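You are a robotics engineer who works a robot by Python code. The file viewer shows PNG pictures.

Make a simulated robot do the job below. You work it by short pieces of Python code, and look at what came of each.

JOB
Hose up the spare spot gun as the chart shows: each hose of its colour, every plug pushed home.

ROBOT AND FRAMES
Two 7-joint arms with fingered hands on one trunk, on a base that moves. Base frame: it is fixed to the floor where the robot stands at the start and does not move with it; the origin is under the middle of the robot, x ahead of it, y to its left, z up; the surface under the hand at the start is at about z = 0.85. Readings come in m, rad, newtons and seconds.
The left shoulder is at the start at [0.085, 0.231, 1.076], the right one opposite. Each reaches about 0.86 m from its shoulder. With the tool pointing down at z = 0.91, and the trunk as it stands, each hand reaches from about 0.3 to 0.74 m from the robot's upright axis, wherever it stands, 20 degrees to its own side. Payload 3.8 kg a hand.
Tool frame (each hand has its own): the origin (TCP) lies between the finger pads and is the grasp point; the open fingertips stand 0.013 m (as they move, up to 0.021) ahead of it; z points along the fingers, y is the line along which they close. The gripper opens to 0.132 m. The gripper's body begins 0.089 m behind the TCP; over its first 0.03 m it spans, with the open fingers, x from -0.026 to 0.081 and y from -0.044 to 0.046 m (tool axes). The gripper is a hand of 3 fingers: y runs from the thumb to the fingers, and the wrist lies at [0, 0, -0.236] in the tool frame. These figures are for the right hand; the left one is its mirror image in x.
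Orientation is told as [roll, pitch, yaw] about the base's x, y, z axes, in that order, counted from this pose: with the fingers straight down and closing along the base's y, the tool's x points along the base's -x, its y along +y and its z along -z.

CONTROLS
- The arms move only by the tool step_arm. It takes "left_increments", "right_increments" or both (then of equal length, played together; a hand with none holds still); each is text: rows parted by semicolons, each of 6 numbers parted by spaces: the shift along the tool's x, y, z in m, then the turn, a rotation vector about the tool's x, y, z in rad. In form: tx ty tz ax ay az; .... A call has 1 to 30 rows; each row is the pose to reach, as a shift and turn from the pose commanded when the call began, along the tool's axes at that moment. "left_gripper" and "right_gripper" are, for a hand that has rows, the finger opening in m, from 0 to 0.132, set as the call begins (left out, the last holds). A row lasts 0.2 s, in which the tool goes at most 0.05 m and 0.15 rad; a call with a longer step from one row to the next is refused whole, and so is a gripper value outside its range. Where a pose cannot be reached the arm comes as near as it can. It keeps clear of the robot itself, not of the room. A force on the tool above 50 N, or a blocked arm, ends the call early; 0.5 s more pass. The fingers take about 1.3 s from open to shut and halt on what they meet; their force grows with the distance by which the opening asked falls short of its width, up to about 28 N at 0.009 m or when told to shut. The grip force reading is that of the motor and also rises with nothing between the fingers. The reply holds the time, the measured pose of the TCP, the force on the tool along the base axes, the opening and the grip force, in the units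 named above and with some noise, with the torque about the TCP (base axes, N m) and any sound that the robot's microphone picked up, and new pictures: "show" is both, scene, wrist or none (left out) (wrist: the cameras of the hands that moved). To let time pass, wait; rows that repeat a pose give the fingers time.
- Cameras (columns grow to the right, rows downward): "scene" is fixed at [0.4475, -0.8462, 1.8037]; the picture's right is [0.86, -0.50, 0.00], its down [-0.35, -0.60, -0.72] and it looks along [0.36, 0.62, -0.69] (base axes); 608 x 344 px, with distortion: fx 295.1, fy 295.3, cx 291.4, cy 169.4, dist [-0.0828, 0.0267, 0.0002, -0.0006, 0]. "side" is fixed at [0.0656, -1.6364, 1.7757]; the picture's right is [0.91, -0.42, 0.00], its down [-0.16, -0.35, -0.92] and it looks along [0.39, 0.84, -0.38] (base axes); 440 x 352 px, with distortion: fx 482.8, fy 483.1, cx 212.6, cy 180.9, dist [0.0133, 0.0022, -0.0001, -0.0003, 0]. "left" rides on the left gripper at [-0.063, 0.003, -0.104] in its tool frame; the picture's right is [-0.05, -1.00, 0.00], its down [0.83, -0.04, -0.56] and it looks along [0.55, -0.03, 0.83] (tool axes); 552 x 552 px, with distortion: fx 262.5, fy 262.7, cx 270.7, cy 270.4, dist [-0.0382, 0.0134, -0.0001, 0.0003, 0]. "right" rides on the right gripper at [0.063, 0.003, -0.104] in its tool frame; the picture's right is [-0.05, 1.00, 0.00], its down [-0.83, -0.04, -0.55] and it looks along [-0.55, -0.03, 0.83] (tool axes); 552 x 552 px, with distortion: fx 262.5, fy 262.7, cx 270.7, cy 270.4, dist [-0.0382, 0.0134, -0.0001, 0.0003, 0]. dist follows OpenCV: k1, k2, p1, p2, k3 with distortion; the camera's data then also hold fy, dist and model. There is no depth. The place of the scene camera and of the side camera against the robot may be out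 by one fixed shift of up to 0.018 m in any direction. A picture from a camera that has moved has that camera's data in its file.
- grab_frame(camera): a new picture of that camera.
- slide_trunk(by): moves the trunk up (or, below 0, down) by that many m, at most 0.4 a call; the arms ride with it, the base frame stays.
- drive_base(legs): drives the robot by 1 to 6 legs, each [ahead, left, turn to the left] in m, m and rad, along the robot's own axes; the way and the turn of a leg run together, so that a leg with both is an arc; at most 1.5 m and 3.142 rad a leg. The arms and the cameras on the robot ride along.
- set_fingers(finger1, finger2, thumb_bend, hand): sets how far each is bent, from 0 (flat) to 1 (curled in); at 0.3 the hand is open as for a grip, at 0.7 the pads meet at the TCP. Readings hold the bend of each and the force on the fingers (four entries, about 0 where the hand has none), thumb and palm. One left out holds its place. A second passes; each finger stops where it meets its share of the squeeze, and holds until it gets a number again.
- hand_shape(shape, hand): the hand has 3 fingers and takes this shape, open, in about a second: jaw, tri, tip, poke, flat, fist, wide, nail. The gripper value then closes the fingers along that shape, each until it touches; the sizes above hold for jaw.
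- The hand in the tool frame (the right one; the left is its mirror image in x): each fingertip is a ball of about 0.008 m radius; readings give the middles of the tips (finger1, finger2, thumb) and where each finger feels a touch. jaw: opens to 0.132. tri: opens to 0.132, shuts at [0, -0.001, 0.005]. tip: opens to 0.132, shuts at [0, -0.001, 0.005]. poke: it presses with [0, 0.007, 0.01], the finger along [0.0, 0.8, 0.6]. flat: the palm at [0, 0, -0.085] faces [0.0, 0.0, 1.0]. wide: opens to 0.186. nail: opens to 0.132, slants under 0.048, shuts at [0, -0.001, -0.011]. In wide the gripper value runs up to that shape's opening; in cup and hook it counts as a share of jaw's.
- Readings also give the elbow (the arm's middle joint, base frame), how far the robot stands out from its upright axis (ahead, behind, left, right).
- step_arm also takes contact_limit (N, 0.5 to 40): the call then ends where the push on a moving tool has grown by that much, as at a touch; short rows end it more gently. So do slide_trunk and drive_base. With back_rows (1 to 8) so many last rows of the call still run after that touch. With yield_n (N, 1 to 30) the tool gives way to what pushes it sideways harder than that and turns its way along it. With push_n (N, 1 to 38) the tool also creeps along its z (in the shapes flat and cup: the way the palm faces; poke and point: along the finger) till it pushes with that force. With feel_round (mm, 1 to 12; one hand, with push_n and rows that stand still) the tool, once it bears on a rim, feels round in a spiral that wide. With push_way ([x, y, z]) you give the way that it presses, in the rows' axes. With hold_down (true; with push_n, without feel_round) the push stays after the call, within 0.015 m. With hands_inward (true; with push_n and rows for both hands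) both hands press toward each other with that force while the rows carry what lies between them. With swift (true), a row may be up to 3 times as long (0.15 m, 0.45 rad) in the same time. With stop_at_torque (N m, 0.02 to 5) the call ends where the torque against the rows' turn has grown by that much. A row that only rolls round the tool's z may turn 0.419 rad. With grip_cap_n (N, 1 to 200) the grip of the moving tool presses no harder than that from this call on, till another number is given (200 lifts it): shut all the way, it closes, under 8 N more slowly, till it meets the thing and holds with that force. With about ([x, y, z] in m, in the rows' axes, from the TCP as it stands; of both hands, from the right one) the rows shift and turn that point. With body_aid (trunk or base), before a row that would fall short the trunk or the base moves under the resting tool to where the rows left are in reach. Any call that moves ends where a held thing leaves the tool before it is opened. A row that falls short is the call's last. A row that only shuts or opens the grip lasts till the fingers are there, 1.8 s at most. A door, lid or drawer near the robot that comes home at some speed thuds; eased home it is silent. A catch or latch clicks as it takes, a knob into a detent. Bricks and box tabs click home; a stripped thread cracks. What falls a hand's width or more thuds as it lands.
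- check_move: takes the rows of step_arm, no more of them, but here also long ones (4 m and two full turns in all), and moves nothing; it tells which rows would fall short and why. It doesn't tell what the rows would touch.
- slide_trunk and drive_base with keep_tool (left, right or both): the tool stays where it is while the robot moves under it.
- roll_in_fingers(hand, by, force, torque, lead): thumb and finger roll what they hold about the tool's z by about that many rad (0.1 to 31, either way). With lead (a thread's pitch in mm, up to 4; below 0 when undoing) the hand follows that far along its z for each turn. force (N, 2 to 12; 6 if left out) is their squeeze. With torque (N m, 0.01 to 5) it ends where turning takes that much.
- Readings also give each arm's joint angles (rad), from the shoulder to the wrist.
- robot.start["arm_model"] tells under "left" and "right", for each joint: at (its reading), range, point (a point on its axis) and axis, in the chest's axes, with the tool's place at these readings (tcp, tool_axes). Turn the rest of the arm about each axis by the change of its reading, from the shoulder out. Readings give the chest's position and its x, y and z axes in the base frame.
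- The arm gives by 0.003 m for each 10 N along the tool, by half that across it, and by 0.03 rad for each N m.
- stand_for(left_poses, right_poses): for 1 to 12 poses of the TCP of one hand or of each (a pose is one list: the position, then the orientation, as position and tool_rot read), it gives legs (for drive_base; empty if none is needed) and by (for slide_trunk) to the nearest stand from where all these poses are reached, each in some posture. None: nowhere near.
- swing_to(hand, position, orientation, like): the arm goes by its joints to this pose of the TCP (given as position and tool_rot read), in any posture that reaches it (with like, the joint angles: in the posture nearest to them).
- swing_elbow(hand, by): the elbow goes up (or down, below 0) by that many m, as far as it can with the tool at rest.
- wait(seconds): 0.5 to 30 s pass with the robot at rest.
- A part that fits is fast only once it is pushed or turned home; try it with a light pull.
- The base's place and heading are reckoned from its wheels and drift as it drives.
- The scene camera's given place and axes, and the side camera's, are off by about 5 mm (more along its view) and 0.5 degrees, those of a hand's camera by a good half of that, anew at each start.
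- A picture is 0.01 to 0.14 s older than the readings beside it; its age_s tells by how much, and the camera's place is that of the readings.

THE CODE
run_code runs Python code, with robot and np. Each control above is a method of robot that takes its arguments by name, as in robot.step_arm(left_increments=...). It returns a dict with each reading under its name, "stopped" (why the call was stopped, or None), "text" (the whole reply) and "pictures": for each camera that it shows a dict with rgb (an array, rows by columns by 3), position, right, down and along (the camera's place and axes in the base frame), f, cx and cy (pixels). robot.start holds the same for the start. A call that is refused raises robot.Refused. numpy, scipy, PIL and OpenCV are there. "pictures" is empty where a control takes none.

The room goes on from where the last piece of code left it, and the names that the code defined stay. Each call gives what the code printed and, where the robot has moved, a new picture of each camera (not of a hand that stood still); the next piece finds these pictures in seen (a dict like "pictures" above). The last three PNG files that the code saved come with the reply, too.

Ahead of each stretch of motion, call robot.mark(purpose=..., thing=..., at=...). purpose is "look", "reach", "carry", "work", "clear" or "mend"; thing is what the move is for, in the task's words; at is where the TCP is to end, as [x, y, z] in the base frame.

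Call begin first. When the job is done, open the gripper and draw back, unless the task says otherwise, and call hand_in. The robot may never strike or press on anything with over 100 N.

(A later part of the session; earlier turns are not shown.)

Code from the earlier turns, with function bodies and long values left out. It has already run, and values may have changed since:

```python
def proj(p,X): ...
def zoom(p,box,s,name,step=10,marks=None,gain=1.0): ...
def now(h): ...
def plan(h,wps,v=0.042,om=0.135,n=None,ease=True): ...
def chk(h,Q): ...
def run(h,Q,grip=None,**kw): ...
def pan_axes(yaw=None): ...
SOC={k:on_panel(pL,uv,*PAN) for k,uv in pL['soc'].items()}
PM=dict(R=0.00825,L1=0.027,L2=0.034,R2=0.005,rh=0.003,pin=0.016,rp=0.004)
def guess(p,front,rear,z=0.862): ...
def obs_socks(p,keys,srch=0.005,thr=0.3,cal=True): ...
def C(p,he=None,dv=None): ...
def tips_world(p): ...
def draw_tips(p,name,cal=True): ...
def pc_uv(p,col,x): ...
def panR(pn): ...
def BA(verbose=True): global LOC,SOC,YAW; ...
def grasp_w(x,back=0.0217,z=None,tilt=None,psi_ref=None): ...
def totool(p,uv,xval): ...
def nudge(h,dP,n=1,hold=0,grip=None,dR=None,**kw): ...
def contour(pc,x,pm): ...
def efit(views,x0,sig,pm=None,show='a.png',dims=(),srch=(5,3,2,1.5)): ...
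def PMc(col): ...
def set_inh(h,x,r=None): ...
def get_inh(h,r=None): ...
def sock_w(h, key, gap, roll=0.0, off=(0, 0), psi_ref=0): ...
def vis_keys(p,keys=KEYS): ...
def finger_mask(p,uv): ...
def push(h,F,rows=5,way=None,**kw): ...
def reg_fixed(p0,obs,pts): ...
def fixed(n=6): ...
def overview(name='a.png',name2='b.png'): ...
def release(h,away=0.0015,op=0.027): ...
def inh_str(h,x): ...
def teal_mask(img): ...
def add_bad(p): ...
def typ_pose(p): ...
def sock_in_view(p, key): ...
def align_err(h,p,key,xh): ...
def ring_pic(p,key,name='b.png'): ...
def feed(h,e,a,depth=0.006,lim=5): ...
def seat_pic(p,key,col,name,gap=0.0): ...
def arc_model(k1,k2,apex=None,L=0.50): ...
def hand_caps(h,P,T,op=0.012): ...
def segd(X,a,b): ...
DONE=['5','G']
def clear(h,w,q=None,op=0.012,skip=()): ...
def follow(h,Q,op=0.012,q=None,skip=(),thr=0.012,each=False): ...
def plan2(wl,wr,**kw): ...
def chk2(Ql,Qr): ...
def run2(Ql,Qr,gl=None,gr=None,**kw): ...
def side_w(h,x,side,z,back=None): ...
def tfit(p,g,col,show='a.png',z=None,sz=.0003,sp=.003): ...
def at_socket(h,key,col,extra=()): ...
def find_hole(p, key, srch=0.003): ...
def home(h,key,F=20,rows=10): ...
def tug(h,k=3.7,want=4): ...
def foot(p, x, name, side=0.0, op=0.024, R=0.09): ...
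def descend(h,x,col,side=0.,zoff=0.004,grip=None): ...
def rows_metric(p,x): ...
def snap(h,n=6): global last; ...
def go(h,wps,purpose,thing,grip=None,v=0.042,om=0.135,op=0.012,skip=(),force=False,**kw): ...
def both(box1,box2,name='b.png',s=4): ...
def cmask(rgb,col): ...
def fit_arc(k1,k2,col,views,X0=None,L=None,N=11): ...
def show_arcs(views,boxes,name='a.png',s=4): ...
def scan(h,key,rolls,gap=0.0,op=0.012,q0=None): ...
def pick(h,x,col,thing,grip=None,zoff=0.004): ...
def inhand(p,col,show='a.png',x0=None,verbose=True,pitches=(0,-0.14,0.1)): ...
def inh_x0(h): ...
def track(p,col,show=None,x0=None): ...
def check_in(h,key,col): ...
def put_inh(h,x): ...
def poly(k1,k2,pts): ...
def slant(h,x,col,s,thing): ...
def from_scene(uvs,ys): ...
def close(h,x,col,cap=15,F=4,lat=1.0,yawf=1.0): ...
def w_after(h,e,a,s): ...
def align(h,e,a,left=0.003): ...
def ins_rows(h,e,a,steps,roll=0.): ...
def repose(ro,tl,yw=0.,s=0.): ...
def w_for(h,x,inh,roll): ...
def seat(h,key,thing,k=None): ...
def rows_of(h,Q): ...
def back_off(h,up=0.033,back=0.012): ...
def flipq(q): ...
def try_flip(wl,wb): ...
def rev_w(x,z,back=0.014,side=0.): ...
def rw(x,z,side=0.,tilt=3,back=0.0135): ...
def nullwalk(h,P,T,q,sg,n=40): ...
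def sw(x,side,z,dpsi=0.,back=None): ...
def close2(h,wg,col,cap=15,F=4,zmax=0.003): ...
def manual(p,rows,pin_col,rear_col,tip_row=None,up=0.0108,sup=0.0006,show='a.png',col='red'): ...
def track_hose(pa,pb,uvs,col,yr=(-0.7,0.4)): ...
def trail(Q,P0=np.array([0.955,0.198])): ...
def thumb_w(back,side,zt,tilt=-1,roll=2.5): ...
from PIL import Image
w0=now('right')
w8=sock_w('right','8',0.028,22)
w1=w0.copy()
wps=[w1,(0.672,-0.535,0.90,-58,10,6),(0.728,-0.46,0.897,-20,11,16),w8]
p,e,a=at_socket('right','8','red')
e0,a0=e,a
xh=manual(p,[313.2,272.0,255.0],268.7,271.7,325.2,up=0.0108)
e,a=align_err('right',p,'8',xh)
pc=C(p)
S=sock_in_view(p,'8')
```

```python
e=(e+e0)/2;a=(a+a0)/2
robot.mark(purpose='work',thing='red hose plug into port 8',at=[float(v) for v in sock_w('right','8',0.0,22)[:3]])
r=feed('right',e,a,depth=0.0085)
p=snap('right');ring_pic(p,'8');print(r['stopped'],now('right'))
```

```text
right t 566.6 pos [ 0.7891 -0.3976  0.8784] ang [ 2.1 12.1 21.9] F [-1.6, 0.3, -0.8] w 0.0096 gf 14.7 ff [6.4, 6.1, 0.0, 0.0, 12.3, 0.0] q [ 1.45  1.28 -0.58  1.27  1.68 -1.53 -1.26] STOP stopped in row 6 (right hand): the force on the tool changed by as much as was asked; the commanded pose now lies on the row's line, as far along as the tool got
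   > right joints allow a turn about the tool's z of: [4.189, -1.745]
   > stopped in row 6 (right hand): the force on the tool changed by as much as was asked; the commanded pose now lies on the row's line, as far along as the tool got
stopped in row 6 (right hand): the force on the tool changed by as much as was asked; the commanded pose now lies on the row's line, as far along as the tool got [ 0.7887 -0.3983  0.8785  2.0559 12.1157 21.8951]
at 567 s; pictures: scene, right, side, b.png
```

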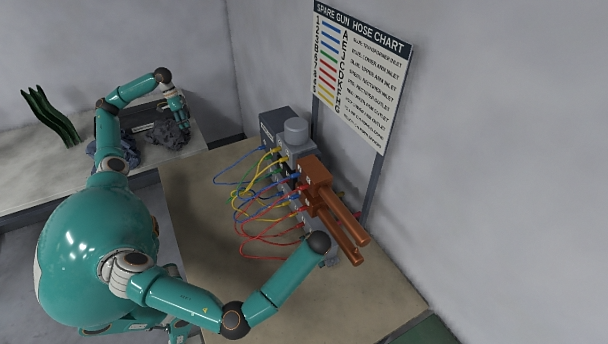

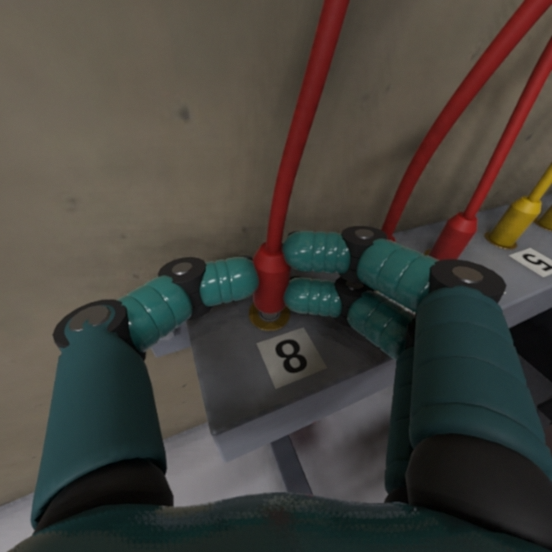

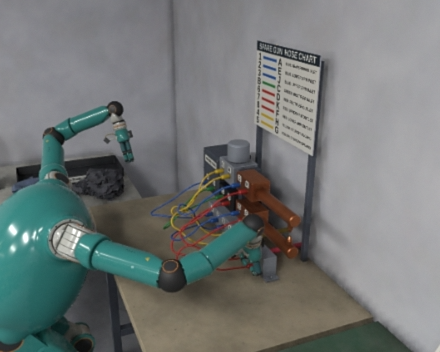

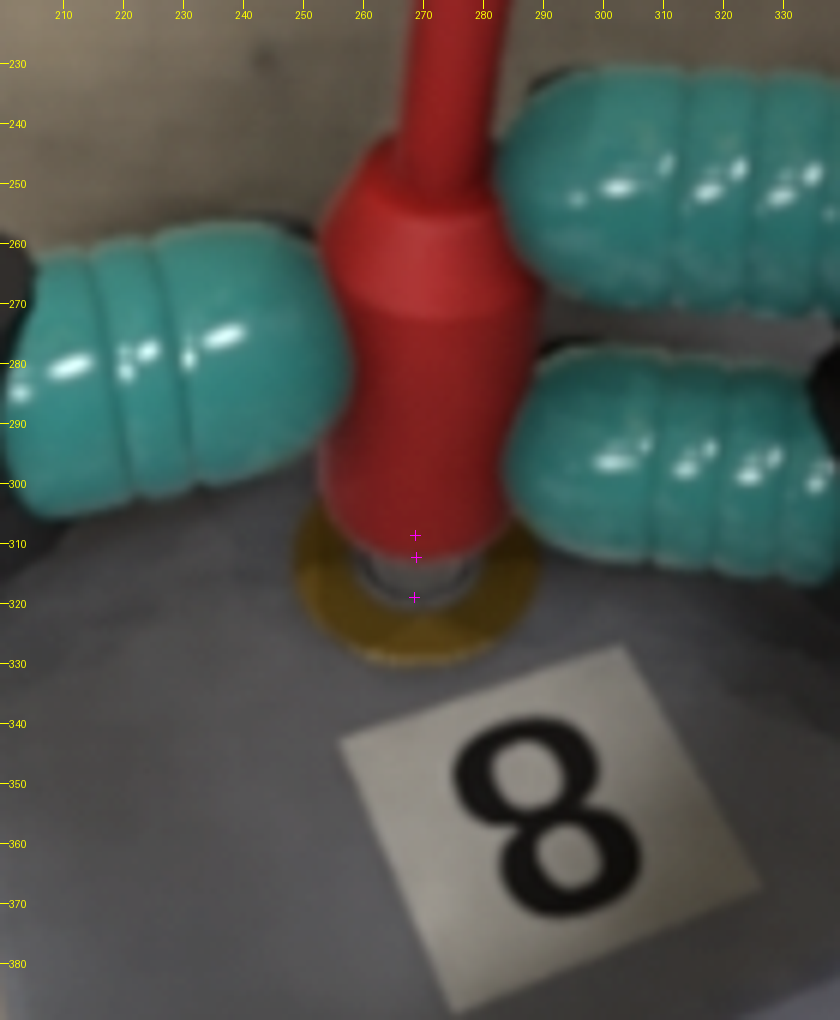

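```python
ok=seat('right','8','red',k=2.4);print(ok,DONE,now('right'))
```

```text
right t 569.1 pos [ 0.7996 -0.3993  0.8775] ang [ 2.1 11.7 21.8] F [-17.5, 2.2, 0.3] w 0.0089 gf 15.2 ff [9.6, 7.3, 0.0, 0.1, 13.1, 0.1] q [ 1.5   1.24 -0.6   1.18  1.66 -1.55 -1.3 ]  
   > right joints allow a turn about the tool's z of: [4.189, -1.571]
   > heard: snap
[-10.78, 1.04, 0.45] [-0.05, -0.15, -0.12] [[0.0094, 0.0067, -0.0115], [-0.011, 0.0069, -0.0087], [-0.0009, -0.0084, -0.0104]]
right t 570.2 pos [ 0.7992 -0.3984  0.8784] ang [ 2.  12.2 21.9] F [3.1, -0.6, -0.1] w 0.0083 gf 12.7 ff [3.9, 5.7, 0.0, 0.0, 10.5, 0.1] q [ 1.48  1.25 -0.58  1.21  1.66 -1.54 -1.29]  
   > right joints allow a turn about the tool's z of: [4.189, -1.571]
pull 3.1 N
right t 571.5 pos [ 0.7966 -0.3992  0.8778] ang [ 2.  12.1 21.9] F [0.4, 0.9, 0.7] w 0.0232 gf 0.0 ff [0.0, 0.1, 0.0, 0.1, 0.0, 0.0] q [ 1.48  1.25 -0.58  1.22  1.66 -1.54 -1.28]  
   > right joints allow a turn about the tool's z of: [4.189, -1.571]
True ['5', 'G', '6', 'D', '4', 'H', 'J', '3', 'E', '2', 'C', 'B', '1', 'A', 'K', '7', 'F', '8'] [ 0.797  -0.3975  0.8776  1.9756 12.0542 21.8997]
at 572 s; pictures: scene, right, side, b.png
```

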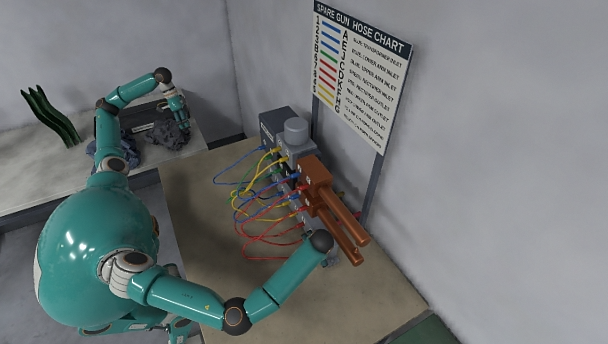

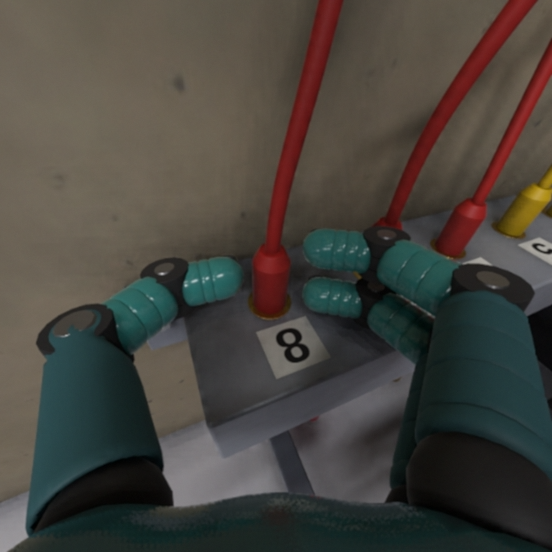

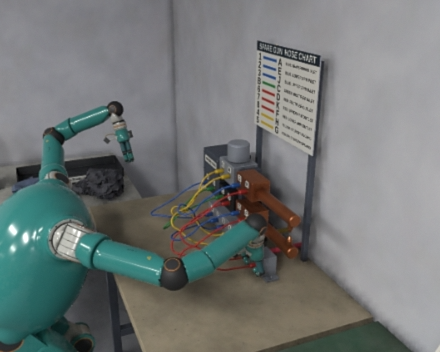

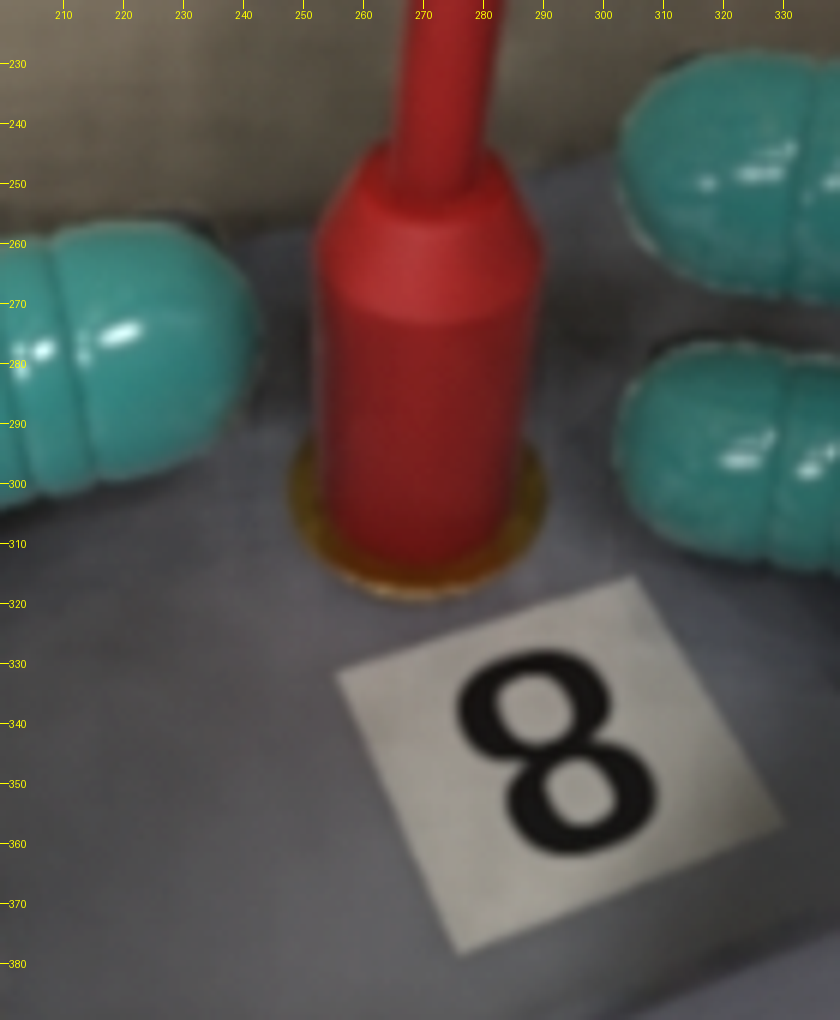

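```python
w1=back_off('right',0.03,0.012);w1[5]=24
wA=[w1,(0.745,-0.455,0.955,6,18,22)]
wB=[(0.675,-0.49,1.04,25,36,10),(0.60,-0.51,1.12,46,52,0)]
Q=plan('right',wA+wB,v=0.04);print(len(Q));print(chk('right',Q));follow('right',Q,op=0.024,each=True,thr=0.03,skip=('8',))
```

```text
11
every row is in reach
right fingertips at the last pose, as now bent (base frame): [[0.575, -0.509, 1.118], [0.585, -0.498, 1.137], [0.61, -0.533, 1.127]]
0 [ 0.785 -0.404  0.896  1.976 12.054 23.691] {'panel': (np.float64(0.012), 'tip')}
1 [ 0.767 -0.424  0.924  2.705 13.212 23.65 ] {'panel': (np.float64(0.03), 'tip')}
2 [ 0.75  -0.45   0.948  5.162 16.869 22.433] {}
3 [ 0.729 -0.466  0.976  9.265 21.685 20.022] {}
4 [ 0.709 -0.477  1.001 14.915 27.139 16.278] {}
5 [ 0.69  -0.484  1.023 20.564 32.185 12.618] {}
6 [ 0.67  -0.492  1.045 26.256 37.06   9.318] {}
7 [ 0.65  -0.498  1.068 32.013 41.735  6.34 ] {}
8 [ 0.629 -0.504  1.09  37.813 46.166  3.565] {}
9 [ 0.608 -0.509  1.112 43.653 50.375  0.982] {}
10 [ 0.6  -0.51  1.12 46.   52.   -0.  ] {}
closest: {'panel': (0.012, 'tip', 0)} q [ 1.55  2.35 -0.99  1.61  2.83 -1.24 -2.63] ik err 0.0000
at 572 s; pictures: scene, side
```

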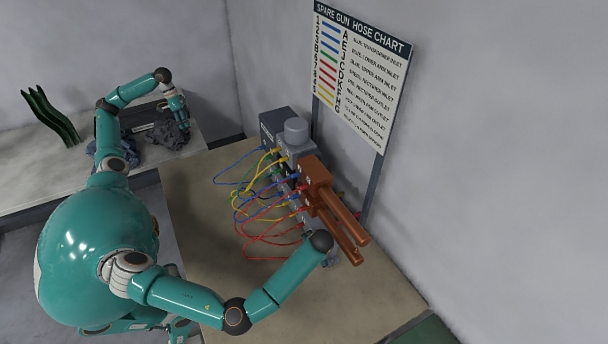

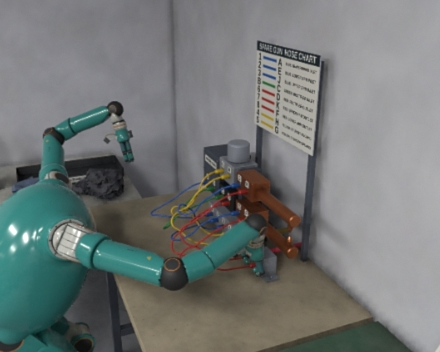

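```python
wB=[(0.675,-0.49,1.04,20,33,10),(0.60,-0.50,1.12,36,46,0)]
Q=plan('right',wA+wB,v=0.04);print(chk('right',Q));follow('right',Q,op=0.024,skip=('8',))
robot.mark(purpose='clear',thing='hosed-up spot gun',at=[float(v) for v in Q[-1][:3]])
r=run('right',Q[:4])
if not r['stopped']: r=run('right',Q[4:],grip=0.11)
p=snap('right',10)
Image.fromarray(np.clip(p['rgb'].astype(float)*1.25,0,255).astype(np.uint8)).rotate(180).resize((1380,1380),Image.LANCZOS).save('c.png')
a_,b_=both((200,110,370,290),(140,140,320,300),'b.png',5)
```

```text
every row is in reach
right fingertips at the last pose, as now bent (base frame): [[0.576, -0.494, 1.119], [0.589, -0.485, 1.137], [0.607, -0.524, 1.128]]
closest: {} q [ 1.47  2.43 -0.88  1.73  2.71 -1.13 -2.37] ik err 0.0000
right t 572.8 pos [ 0.7314 -0.4684  0.9737] ang [ 8.5 21.  20. ] F [-0.2, -0.3, 0.2] w 0.0235 gf 0.1 ff [0.0, 0.0, 0.1, 0.0, 0.1, 0.1] q [ 1.28  1.58 -0.35  1.42  1.87 -1.55 -1.4 ]  
   > right joints allow a turn about the tool's z of: [4.363, -1.571]
right t 574.4 pos [ 0.5999 -0.4979  1.1215] ang [35.9 46.   0.1] F [0.5, 0.4, 0.7] w 0.1082 gf 0.1 ff [0.0, 0.1, 0.1, 0.0, 0.0, 0.1] q [ 1.68  2.36 -0.94  1.74  2.55 -1.19 -2.24]  
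   > right joints allow a turn about the tool's z of: [5.411, -0.873]
at 574 s; pictures: scene, right, side, c.png, b.png
```

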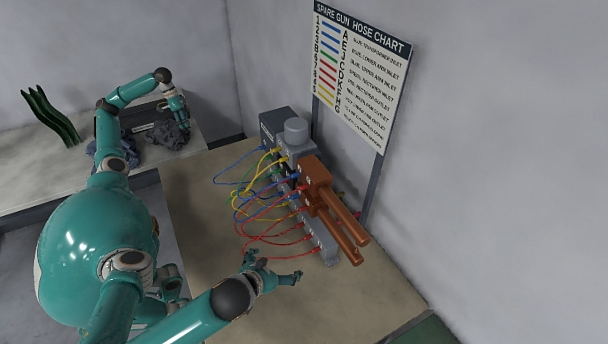

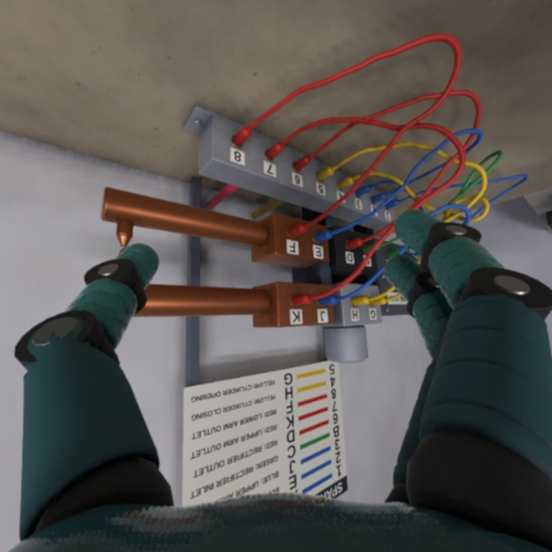

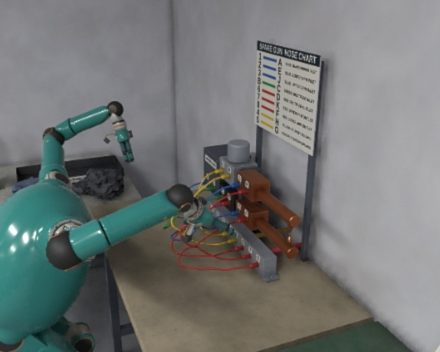

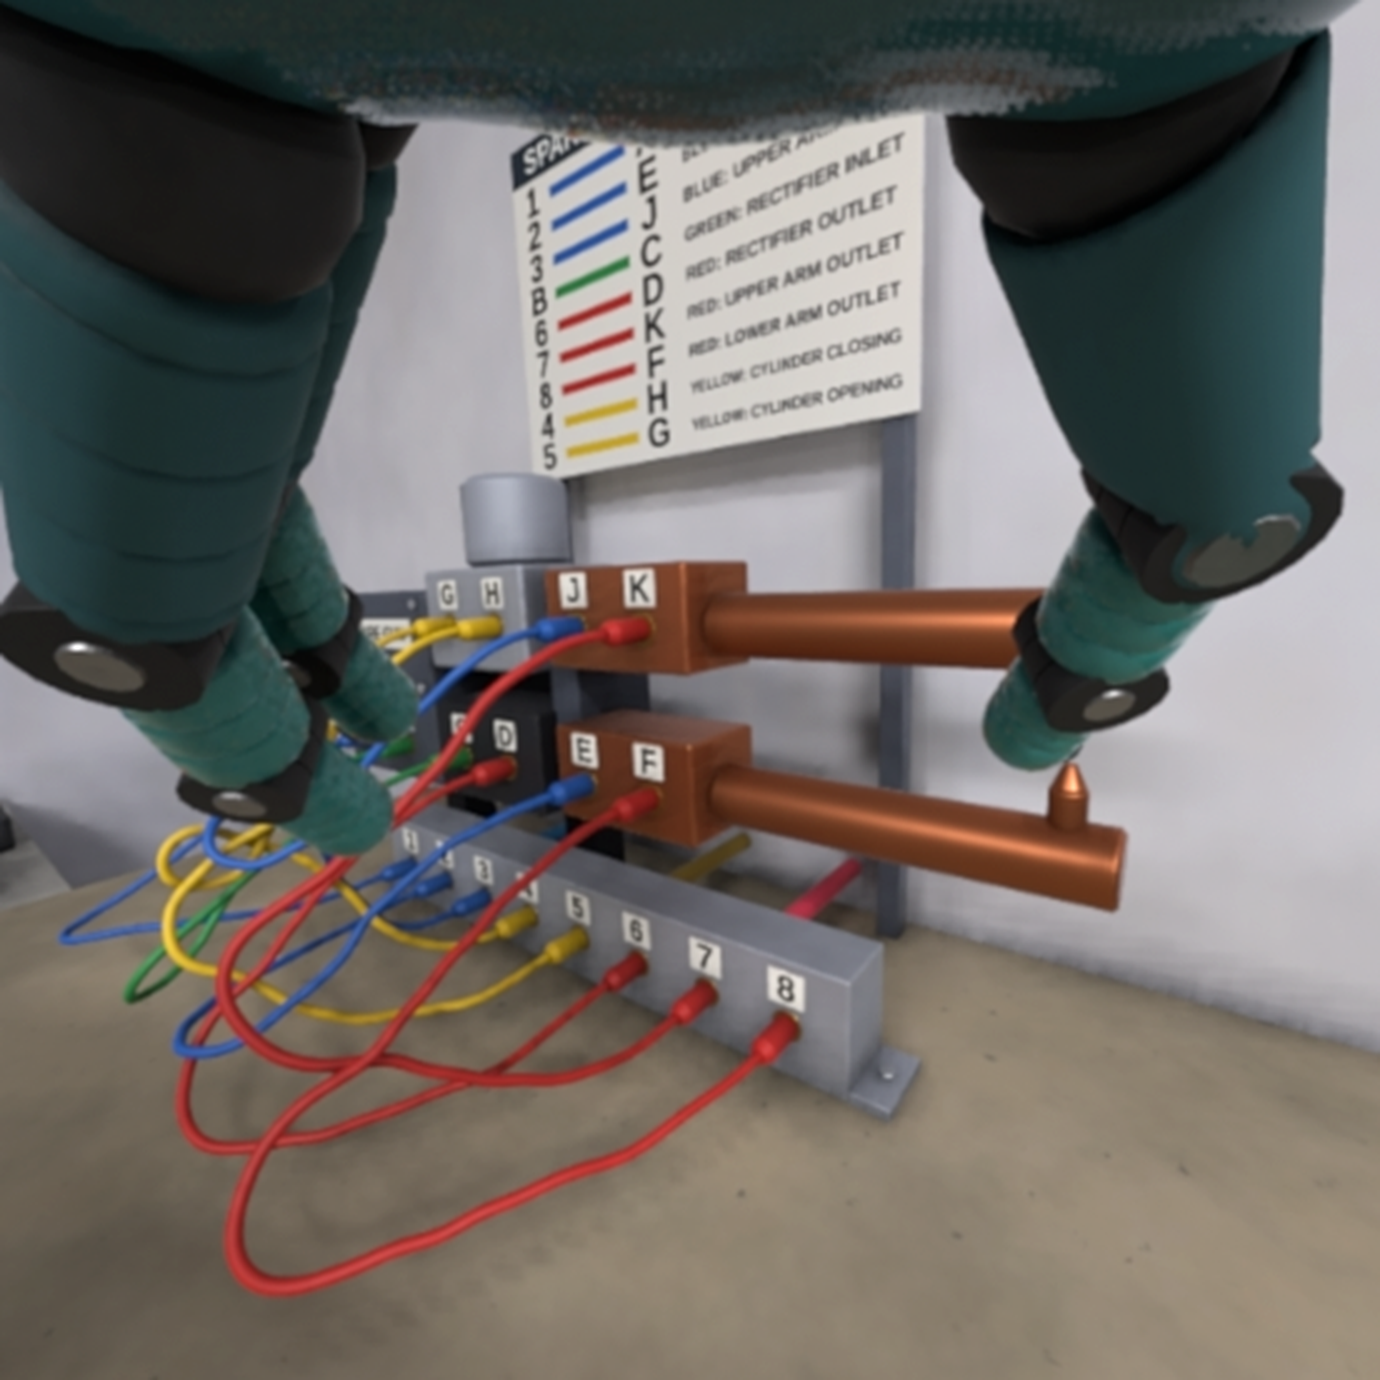

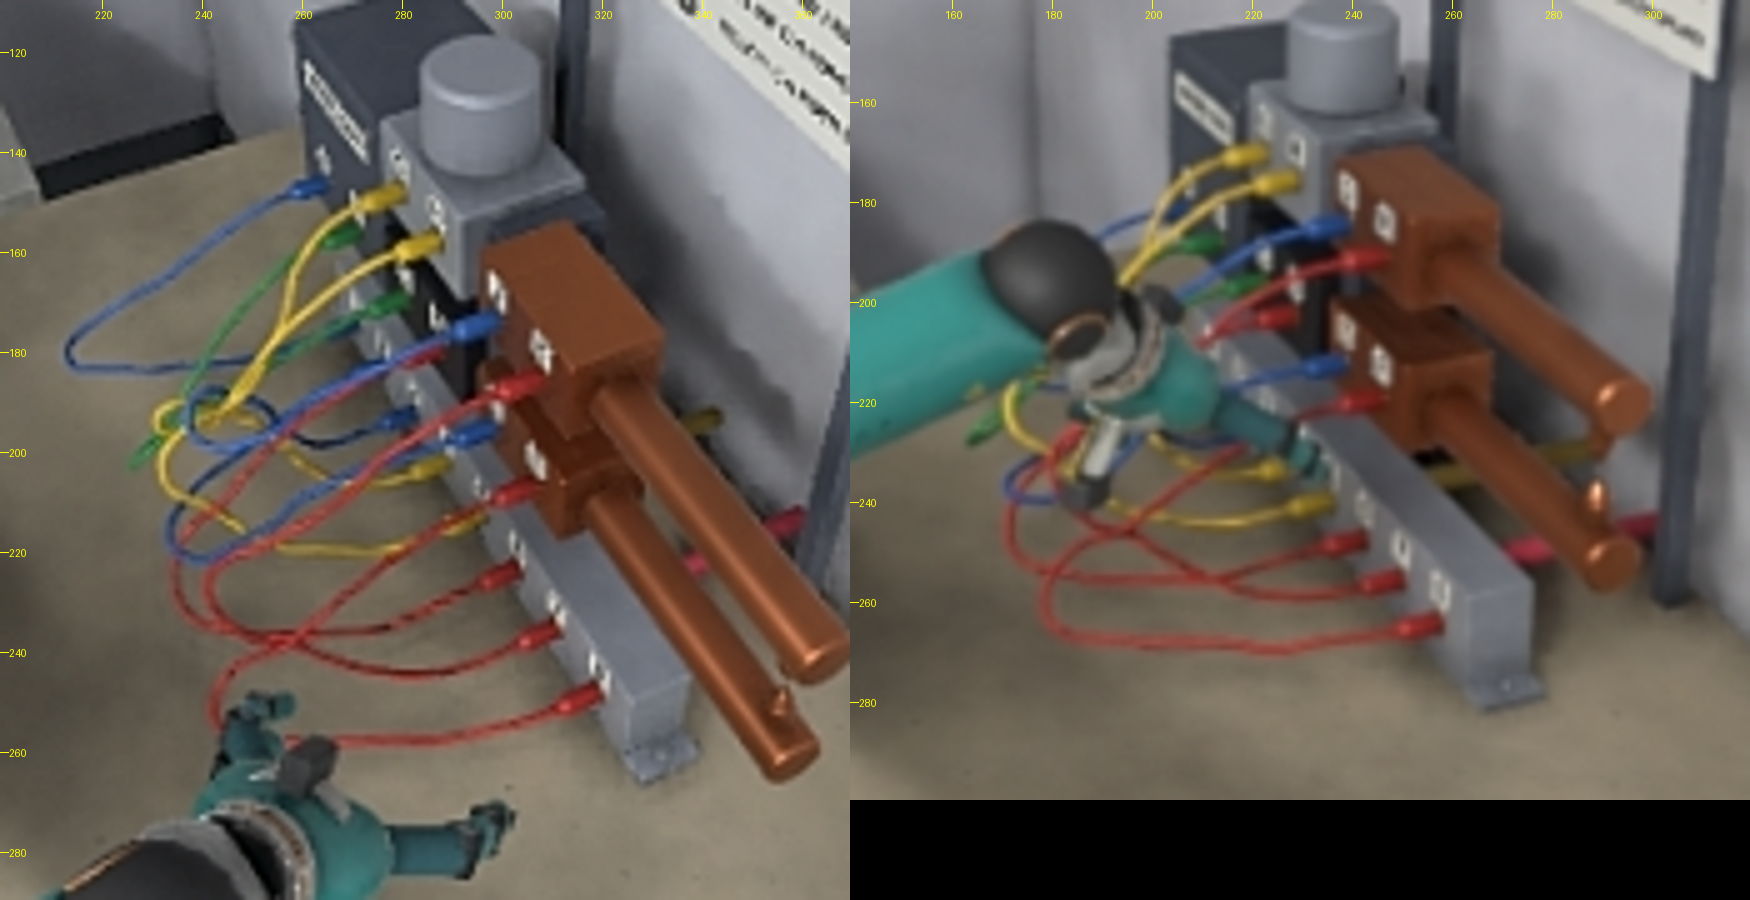

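```python
from PIL import ImageDraw
pl=snap('left',8);p=snap('right',16)
n=pan_axes()[0]
def tiles(views,keys,name,half=22,s=7):
    ims=[]
    for v,k in zip(views,keys):
        pc=C(v) if 'hand' in v else v
        c=proj(pc,[SOC[k]-n*0.012])[0];x0,y0=int(c[0])-half,int(c[1])-half
        im=Image.fromarray(np.clip(v['rgb'].astype(float)*1.35,0,255).astype(np.uint8)).crop((x0,y0,x0+2*half,y0+2*half)).resize((2*half*s,2*half*s),Image.BICUBIC)
        d=ImageDraw.Draw(im)
        for g in (0,0.0313):
            u=(proj(pc,[SOC[k]-n*g])[0]-[x0,y0]+0.5)*s;d.line([u[0]-4,u[1],u[0]+4,u[1]],fill=(255,0,255));d.line([u[0],u[1]-4,u[0],u[1]+4],fill=(255,0,255))
        d.text((4,4),k,fill=(255,255,255));ims.append(np.array(im))
    while len(ims)%6: ims.append(np.zeros_like(ims[0]))
    Image.fromarray(np.vstack([np.hstack(ims[i:i+6]) for i in range(0,len(ims),6)])).save(name)
keys=list('12345678ABCDEFGHJK')
tiles([p]*18,keys,'a.png',half=20,s=7)
Image.fromarray(np.clip(pl['rgb'].astype(float)*1.25,0,255).astype(np.uint8)).resize((1104,1104),Image.LANCZOS).save('b.png')
a_,b_=fixed(16)
zoom(a_,(245,135,325,215),12,'c.png',gain=1.4)
print(now('left'),now('right'),last['left_width'],last['right_width'])
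```

```text
[  0.5797   0.3007   1.0587 -15.0623  12.0099 -18.1845] [ 0.5996 -0.4971  1.121  35.9495 45.9513  0.0797] 0.0242 0.1082
at 574 s; pictures: a.png, b.png, c.png
```

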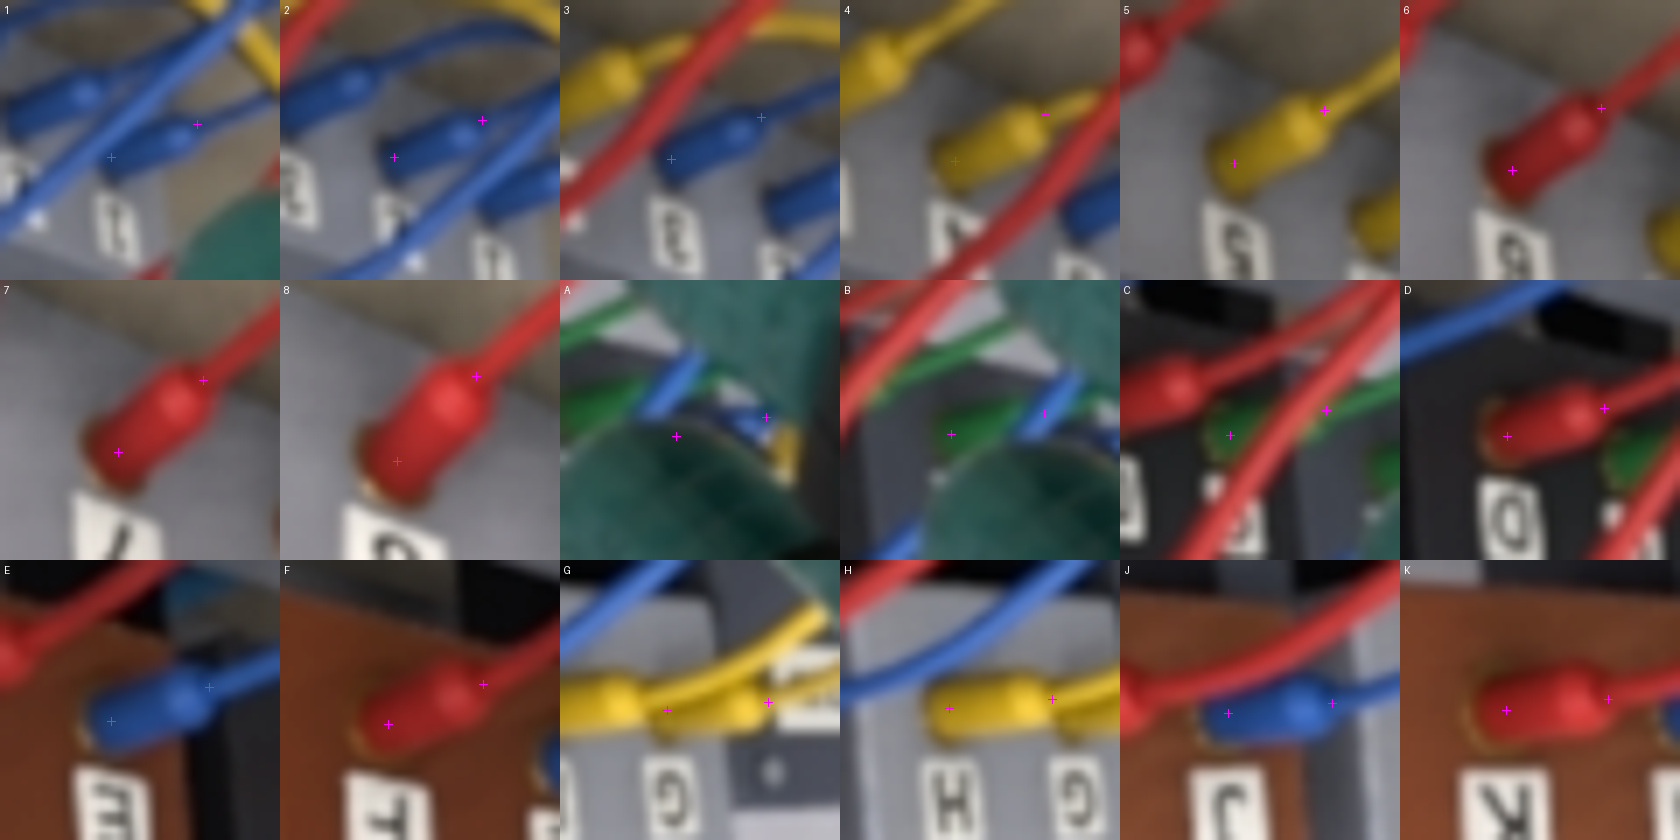

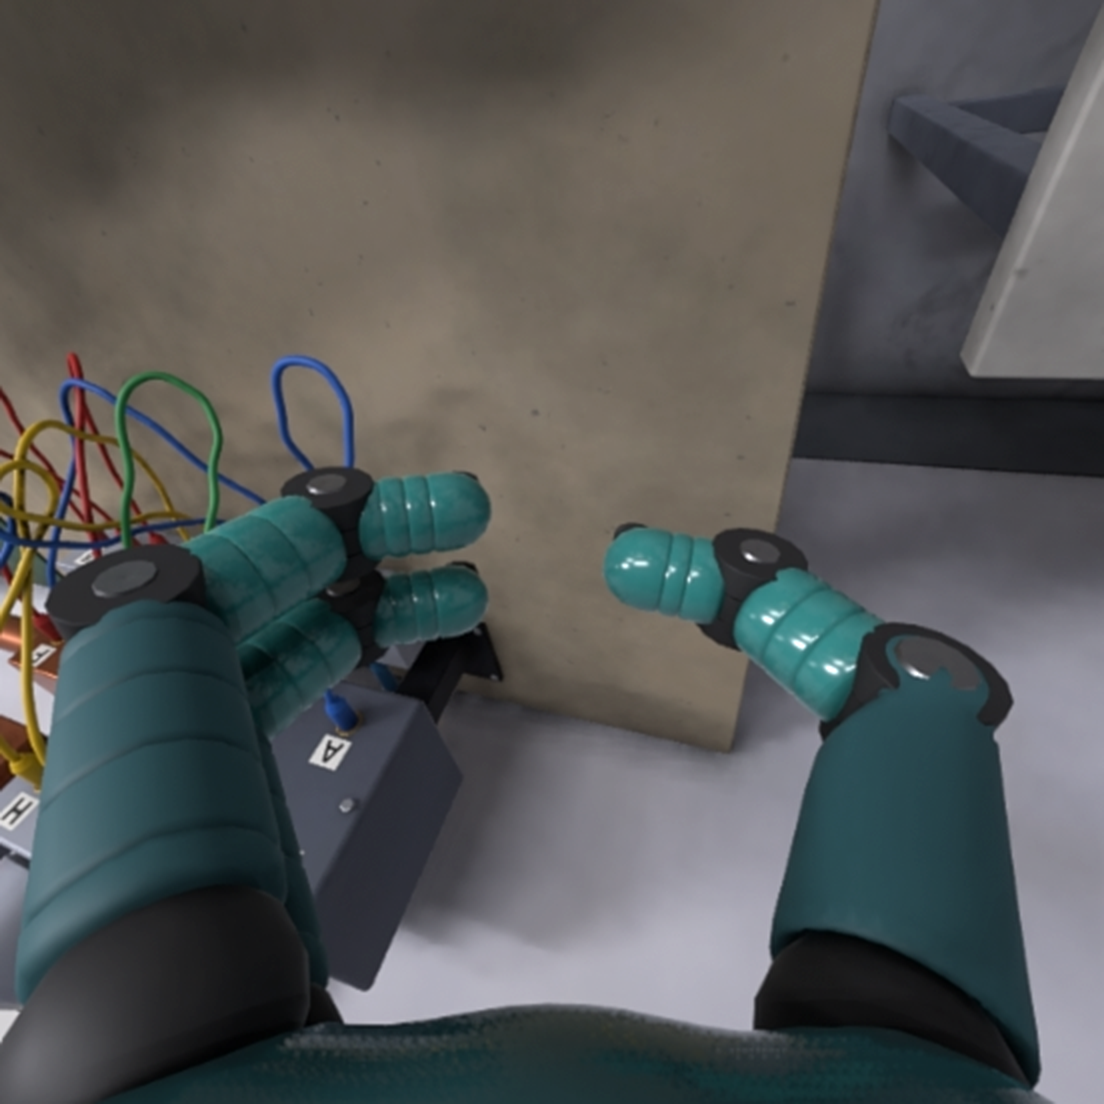

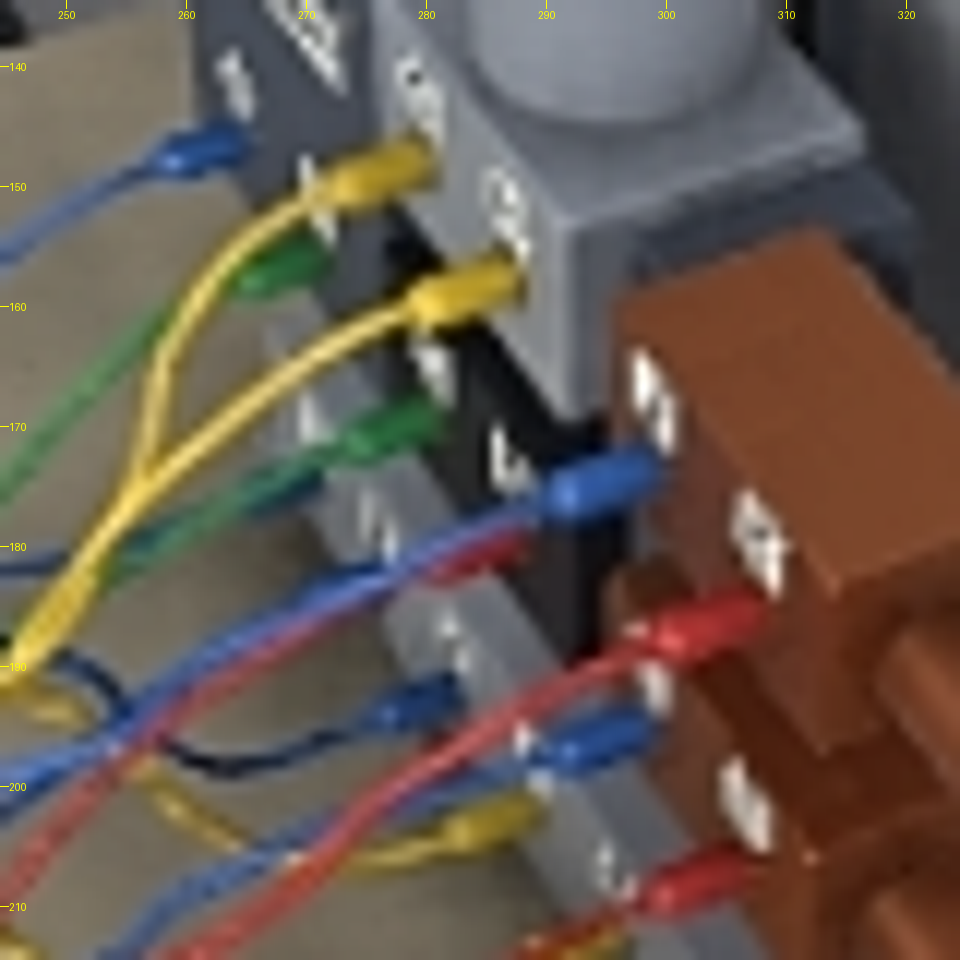

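Request:
hand_in()

```text
Handed in.
```

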